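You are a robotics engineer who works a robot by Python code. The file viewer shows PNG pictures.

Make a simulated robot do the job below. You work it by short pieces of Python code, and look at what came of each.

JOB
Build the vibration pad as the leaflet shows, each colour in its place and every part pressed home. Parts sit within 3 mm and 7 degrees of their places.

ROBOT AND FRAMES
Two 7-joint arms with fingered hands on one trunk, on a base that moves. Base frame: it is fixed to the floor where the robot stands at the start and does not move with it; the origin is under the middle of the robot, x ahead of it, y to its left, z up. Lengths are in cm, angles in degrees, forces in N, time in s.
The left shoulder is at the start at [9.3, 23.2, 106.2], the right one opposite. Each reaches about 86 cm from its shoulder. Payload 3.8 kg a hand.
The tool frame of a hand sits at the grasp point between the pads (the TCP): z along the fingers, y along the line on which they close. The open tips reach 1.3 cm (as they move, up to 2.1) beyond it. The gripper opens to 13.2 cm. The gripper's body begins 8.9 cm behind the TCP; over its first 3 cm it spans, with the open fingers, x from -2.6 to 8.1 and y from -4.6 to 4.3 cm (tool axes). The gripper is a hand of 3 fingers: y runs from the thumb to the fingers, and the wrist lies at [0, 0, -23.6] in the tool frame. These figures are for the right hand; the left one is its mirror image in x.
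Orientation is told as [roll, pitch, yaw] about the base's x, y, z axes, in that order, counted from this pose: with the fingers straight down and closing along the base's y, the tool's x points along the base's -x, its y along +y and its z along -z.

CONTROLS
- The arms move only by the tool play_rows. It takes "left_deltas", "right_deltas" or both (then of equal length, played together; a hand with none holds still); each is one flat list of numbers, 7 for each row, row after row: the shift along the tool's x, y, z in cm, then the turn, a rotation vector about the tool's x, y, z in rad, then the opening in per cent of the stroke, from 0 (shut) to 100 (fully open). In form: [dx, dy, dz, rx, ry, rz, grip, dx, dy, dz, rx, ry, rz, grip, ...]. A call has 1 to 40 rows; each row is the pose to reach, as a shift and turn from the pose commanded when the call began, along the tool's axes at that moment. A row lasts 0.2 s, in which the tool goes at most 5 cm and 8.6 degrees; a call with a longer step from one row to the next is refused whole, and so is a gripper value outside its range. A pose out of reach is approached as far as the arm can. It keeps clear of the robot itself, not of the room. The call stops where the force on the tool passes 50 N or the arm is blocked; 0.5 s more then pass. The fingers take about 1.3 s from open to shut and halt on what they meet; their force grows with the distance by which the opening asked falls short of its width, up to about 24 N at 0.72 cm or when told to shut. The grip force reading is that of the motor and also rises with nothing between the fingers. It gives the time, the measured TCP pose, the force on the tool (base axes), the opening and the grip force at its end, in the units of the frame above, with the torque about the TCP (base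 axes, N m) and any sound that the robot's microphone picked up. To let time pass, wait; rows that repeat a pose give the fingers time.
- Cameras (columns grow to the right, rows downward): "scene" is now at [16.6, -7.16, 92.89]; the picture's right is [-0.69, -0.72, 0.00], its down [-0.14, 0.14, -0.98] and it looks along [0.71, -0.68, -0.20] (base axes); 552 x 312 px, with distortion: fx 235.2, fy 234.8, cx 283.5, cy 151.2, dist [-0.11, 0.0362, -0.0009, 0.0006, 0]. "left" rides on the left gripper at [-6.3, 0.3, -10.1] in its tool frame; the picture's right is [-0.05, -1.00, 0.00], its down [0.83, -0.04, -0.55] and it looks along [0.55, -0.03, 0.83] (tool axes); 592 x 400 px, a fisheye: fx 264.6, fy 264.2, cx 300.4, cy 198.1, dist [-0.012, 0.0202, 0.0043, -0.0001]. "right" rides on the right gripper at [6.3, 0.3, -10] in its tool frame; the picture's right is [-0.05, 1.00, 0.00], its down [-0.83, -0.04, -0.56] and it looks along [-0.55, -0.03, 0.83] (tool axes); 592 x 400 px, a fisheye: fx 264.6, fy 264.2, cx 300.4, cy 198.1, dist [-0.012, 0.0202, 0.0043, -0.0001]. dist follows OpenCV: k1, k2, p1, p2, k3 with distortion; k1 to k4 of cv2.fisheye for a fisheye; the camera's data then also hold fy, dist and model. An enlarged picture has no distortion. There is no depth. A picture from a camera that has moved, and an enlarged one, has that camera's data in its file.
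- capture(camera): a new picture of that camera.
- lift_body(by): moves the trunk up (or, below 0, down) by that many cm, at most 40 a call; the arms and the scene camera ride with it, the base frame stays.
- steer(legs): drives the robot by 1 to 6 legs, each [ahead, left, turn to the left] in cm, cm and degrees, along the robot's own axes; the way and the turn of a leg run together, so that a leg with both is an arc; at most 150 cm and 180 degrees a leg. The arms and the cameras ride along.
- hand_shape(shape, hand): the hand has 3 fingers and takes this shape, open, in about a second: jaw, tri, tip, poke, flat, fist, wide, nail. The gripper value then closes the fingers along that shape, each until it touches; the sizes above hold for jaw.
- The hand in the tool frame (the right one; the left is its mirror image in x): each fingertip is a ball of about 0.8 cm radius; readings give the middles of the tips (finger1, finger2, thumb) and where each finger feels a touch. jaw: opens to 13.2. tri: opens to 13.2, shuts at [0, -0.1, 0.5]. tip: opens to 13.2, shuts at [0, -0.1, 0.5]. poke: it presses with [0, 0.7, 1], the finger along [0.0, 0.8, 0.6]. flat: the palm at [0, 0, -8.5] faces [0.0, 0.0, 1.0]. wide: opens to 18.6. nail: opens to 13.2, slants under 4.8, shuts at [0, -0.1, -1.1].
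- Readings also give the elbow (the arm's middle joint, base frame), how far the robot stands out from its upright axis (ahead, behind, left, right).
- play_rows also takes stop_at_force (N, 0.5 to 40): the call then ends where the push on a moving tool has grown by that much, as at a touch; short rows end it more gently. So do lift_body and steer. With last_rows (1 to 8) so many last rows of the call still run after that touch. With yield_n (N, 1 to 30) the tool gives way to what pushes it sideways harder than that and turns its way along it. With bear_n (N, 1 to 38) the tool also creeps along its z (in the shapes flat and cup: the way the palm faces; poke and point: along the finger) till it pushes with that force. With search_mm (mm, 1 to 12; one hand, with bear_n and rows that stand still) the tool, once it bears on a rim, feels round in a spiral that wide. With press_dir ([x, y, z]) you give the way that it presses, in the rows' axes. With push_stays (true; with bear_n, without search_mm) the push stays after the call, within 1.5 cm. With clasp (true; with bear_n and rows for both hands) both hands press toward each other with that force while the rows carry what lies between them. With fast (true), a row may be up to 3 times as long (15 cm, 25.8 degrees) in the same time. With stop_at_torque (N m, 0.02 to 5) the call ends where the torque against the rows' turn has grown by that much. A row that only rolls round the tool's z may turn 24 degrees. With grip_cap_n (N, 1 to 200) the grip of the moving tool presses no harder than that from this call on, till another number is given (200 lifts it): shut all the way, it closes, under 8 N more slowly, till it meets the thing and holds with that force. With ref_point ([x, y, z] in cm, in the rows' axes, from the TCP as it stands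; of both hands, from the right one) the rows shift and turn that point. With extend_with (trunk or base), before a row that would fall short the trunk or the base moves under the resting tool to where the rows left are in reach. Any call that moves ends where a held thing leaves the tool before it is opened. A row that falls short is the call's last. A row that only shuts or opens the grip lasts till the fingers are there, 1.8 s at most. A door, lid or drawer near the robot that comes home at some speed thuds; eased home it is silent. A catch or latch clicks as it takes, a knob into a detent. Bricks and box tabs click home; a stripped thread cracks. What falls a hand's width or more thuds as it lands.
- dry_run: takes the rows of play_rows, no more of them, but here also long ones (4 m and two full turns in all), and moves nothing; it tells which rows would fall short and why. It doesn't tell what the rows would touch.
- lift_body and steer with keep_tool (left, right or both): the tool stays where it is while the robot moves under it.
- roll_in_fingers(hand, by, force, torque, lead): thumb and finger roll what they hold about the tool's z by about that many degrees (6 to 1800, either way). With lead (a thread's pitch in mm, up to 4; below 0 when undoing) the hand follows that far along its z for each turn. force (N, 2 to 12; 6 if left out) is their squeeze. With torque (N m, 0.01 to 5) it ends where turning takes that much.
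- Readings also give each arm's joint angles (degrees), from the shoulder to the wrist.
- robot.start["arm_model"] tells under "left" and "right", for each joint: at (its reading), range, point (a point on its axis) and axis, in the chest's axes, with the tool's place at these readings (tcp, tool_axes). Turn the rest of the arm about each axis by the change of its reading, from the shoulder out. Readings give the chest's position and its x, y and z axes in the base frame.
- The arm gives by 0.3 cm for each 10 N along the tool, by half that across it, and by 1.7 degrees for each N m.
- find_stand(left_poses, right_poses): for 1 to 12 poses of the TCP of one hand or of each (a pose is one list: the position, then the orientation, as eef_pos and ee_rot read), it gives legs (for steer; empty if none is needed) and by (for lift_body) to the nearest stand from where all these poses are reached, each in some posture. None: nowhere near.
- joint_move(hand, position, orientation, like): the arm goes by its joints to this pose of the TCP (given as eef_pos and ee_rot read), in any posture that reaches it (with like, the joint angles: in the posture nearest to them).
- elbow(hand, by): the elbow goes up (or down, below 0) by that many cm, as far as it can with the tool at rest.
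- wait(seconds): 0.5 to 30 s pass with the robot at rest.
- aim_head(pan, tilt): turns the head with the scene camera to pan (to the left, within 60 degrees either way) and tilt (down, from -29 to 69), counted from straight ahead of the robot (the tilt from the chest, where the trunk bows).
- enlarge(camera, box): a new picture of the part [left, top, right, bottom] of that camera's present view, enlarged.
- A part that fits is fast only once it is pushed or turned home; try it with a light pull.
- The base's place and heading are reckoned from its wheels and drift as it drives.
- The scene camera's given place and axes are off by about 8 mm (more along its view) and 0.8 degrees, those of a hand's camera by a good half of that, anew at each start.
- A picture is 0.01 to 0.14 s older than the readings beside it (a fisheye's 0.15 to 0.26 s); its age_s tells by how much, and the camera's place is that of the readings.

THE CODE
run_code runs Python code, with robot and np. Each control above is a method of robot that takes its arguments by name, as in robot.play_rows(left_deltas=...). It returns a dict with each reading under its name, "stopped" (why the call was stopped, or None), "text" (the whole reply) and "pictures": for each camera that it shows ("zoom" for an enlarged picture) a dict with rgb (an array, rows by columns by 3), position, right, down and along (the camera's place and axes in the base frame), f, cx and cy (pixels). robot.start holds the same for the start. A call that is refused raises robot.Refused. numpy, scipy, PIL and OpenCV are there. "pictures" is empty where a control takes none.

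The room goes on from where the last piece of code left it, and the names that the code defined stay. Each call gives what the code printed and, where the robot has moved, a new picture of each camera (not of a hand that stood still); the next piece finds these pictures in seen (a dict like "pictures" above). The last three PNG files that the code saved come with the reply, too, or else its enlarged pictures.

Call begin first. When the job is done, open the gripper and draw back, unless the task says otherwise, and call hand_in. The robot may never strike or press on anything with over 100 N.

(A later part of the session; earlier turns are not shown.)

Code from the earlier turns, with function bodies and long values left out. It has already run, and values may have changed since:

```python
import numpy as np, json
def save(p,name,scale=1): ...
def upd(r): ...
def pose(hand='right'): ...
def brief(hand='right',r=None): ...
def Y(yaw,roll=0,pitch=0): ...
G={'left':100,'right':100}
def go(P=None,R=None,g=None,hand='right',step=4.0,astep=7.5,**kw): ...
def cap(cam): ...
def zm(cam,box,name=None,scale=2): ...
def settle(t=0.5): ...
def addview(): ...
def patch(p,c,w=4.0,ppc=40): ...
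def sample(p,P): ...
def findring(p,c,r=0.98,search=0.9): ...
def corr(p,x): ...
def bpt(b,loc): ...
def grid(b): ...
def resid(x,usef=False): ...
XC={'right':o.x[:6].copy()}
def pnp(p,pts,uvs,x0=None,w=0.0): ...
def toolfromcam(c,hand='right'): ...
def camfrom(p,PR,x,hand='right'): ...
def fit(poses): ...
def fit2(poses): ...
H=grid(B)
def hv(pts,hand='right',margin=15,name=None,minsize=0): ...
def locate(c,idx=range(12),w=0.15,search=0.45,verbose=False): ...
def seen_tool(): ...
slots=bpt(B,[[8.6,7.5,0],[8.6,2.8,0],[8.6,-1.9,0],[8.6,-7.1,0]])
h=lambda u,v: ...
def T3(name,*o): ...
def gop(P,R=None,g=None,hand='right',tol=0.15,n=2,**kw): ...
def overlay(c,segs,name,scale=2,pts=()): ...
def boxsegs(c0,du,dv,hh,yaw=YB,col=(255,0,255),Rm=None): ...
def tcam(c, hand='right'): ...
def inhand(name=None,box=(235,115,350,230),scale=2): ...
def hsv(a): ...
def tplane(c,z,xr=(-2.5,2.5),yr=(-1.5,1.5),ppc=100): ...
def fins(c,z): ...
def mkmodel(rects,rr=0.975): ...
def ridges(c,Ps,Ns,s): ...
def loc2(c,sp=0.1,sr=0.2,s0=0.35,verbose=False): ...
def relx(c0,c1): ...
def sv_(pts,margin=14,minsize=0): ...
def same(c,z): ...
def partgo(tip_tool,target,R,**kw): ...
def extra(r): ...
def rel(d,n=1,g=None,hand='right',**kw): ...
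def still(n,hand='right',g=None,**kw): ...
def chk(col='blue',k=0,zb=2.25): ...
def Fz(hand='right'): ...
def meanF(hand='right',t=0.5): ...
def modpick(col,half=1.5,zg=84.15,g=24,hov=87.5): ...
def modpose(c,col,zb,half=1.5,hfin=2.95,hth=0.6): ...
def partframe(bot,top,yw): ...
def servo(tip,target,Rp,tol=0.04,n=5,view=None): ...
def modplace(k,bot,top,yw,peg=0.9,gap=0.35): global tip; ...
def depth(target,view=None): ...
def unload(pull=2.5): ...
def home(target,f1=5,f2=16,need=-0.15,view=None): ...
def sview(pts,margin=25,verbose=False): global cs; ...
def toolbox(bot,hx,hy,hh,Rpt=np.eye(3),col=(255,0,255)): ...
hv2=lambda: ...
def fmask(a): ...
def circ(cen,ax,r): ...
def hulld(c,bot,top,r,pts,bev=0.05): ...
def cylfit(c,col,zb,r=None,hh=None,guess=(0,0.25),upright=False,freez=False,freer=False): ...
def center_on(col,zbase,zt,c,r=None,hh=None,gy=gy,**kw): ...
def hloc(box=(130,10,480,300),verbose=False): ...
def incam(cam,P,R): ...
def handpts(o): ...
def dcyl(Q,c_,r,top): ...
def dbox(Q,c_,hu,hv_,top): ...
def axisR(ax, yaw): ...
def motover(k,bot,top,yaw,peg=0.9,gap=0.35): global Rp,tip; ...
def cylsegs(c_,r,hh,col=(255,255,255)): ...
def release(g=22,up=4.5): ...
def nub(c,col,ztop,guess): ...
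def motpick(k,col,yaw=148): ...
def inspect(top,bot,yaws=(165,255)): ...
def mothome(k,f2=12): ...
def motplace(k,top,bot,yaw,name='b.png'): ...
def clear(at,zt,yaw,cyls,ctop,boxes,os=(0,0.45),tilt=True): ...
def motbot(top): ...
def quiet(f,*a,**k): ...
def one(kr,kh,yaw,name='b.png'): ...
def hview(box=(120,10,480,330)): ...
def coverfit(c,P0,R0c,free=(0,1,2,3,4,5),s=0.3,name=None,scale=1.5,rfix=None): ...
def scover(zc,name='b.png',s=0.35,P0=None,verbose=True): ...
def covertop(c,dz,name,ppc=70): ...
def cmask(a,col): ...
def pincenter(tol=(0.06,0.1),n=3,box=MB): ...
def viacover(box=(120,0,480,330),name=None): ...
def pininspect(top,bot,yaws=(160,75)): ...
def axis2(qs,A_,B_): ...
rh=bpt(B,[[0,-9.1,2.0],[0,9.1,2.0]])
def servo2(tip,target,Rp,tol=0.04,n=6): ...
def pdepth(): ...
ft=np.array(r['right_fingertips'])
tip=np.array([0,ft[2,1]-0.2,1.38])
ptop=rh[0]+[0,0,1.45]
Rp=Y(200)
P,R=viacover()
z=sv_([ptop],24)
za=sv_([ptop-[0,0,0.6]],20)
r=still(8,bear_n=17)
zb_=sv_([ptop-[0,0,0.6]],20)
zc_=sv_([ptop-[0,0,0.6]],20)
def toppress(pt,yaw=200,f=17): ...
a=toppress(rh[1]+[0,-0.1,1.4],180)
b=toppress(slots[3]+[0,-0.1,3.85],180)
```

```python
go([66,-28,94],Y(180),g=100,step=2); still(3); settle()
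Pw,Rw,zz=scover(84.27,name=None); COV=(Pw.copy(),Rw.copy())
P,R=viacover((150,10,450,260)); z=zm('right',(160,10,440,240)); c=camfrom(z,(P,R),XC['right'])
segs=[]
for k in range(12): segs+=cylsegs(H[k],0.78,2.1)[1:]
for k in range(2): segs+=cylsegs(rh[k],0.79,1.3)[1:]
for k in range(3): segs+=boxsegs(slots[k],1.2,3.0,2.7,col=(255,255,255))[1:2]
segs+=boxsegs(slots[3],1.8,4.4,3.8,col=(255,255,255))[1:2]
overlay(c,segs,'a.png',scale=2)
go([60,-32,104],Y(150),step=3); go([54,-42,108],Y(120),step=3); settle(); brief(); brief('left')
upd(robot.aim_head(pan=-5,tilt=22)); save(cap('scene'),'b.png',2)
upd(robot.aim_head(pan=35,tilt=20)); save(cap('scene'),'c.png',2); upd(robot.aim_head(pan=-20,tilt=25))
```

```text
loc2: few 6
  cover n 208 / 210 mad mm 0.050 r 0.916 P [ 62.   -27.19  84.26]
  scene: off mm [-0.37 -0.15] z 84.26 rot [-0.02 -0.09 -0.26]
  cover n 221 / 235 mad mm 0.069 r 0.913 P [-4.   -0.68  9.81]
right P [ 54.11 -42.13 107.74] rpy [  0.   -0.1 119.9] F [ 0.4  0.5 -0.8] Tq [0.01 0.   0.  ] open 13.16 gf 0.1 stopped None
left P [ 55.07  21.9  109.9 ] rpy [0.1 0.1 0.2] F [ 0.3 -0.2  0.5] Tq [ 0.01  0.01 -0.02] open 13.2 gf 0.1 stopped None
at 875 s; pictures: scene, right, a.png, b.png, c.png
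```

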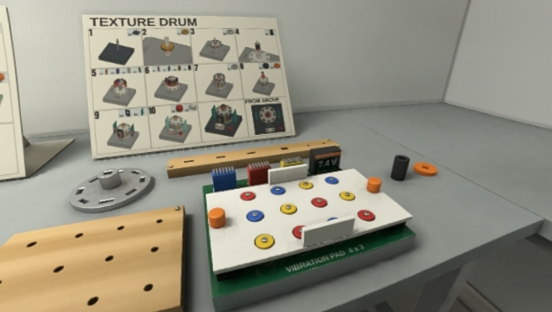

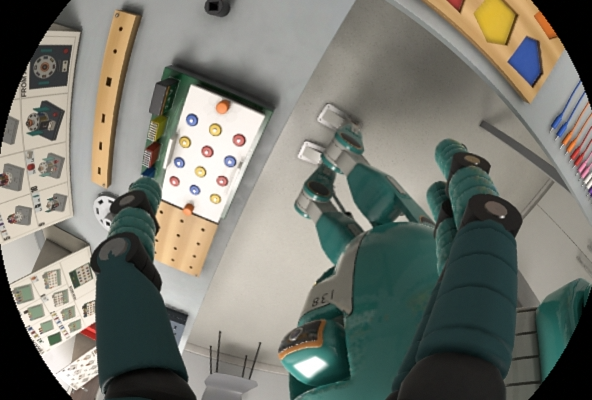

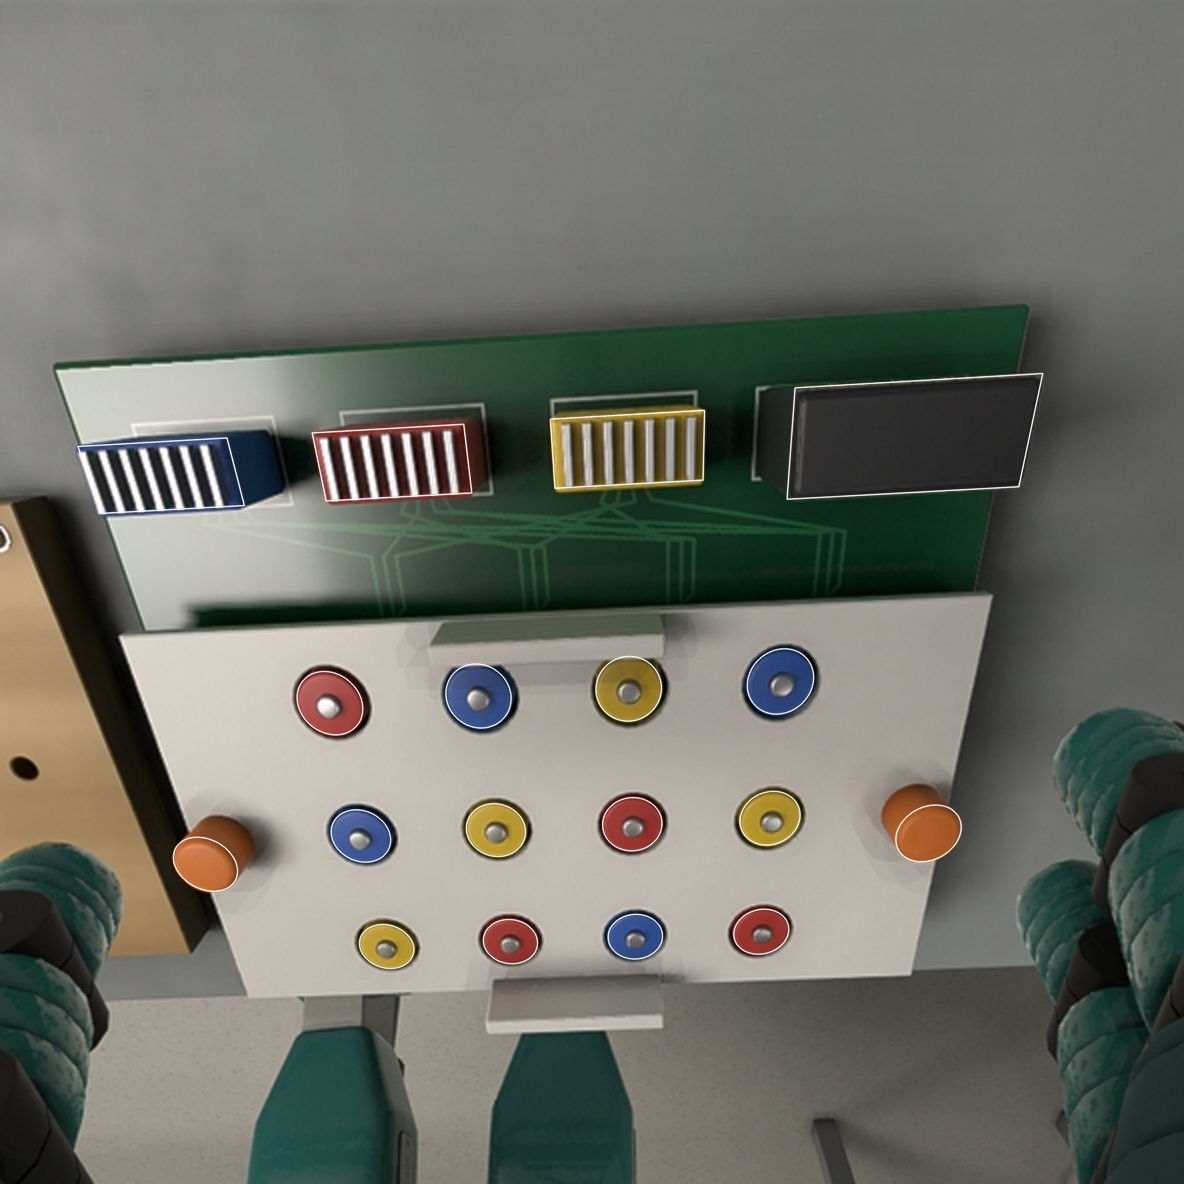

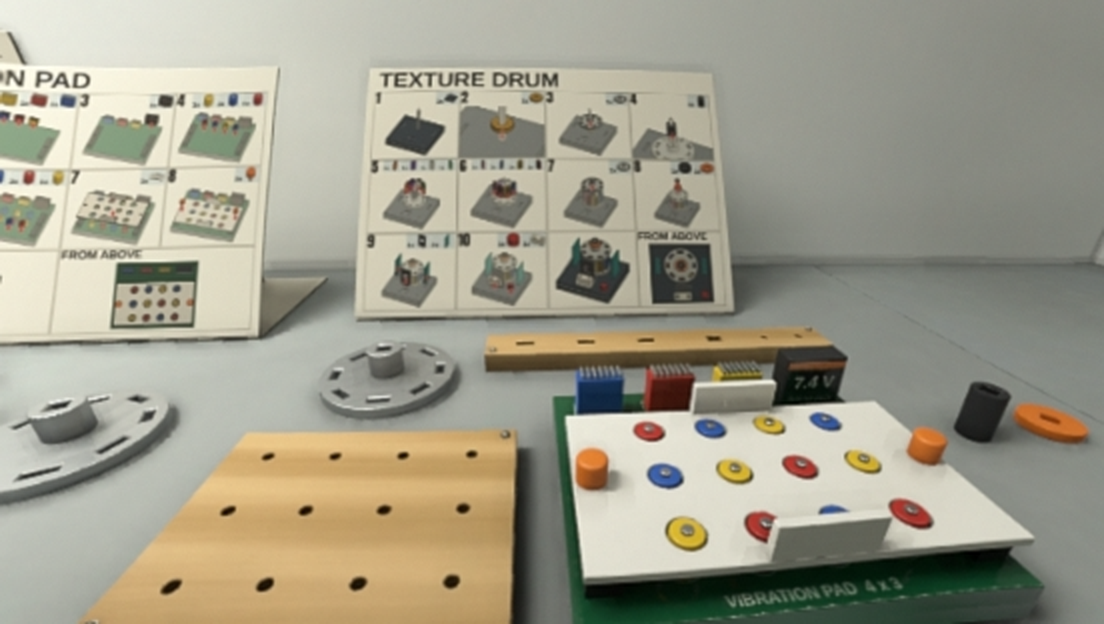

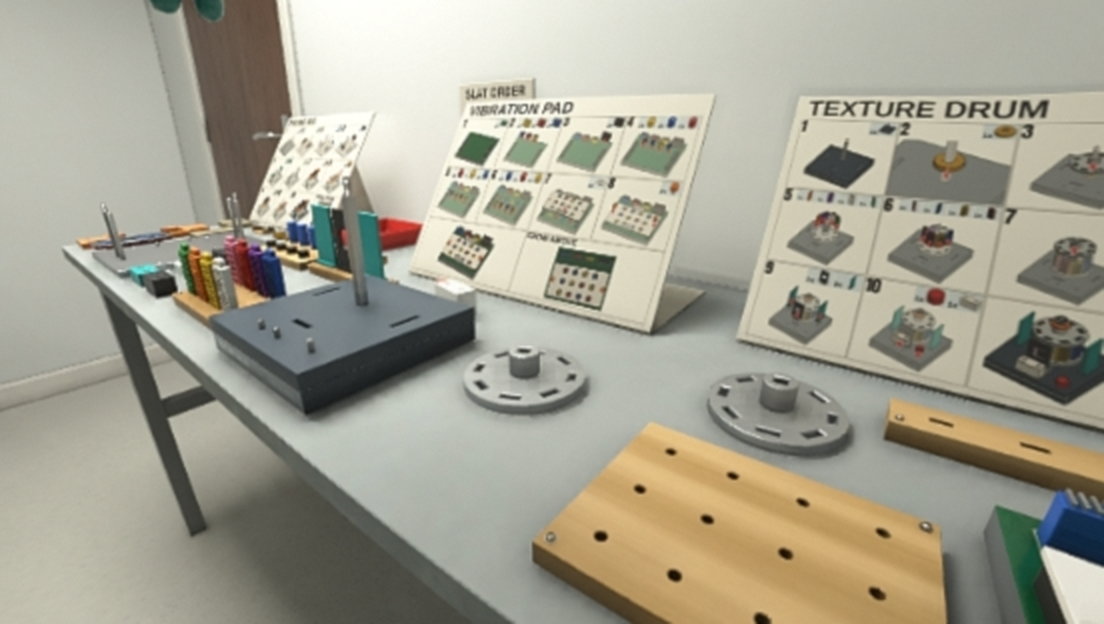

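Request:
hand_in()

```text
Handed in.
```

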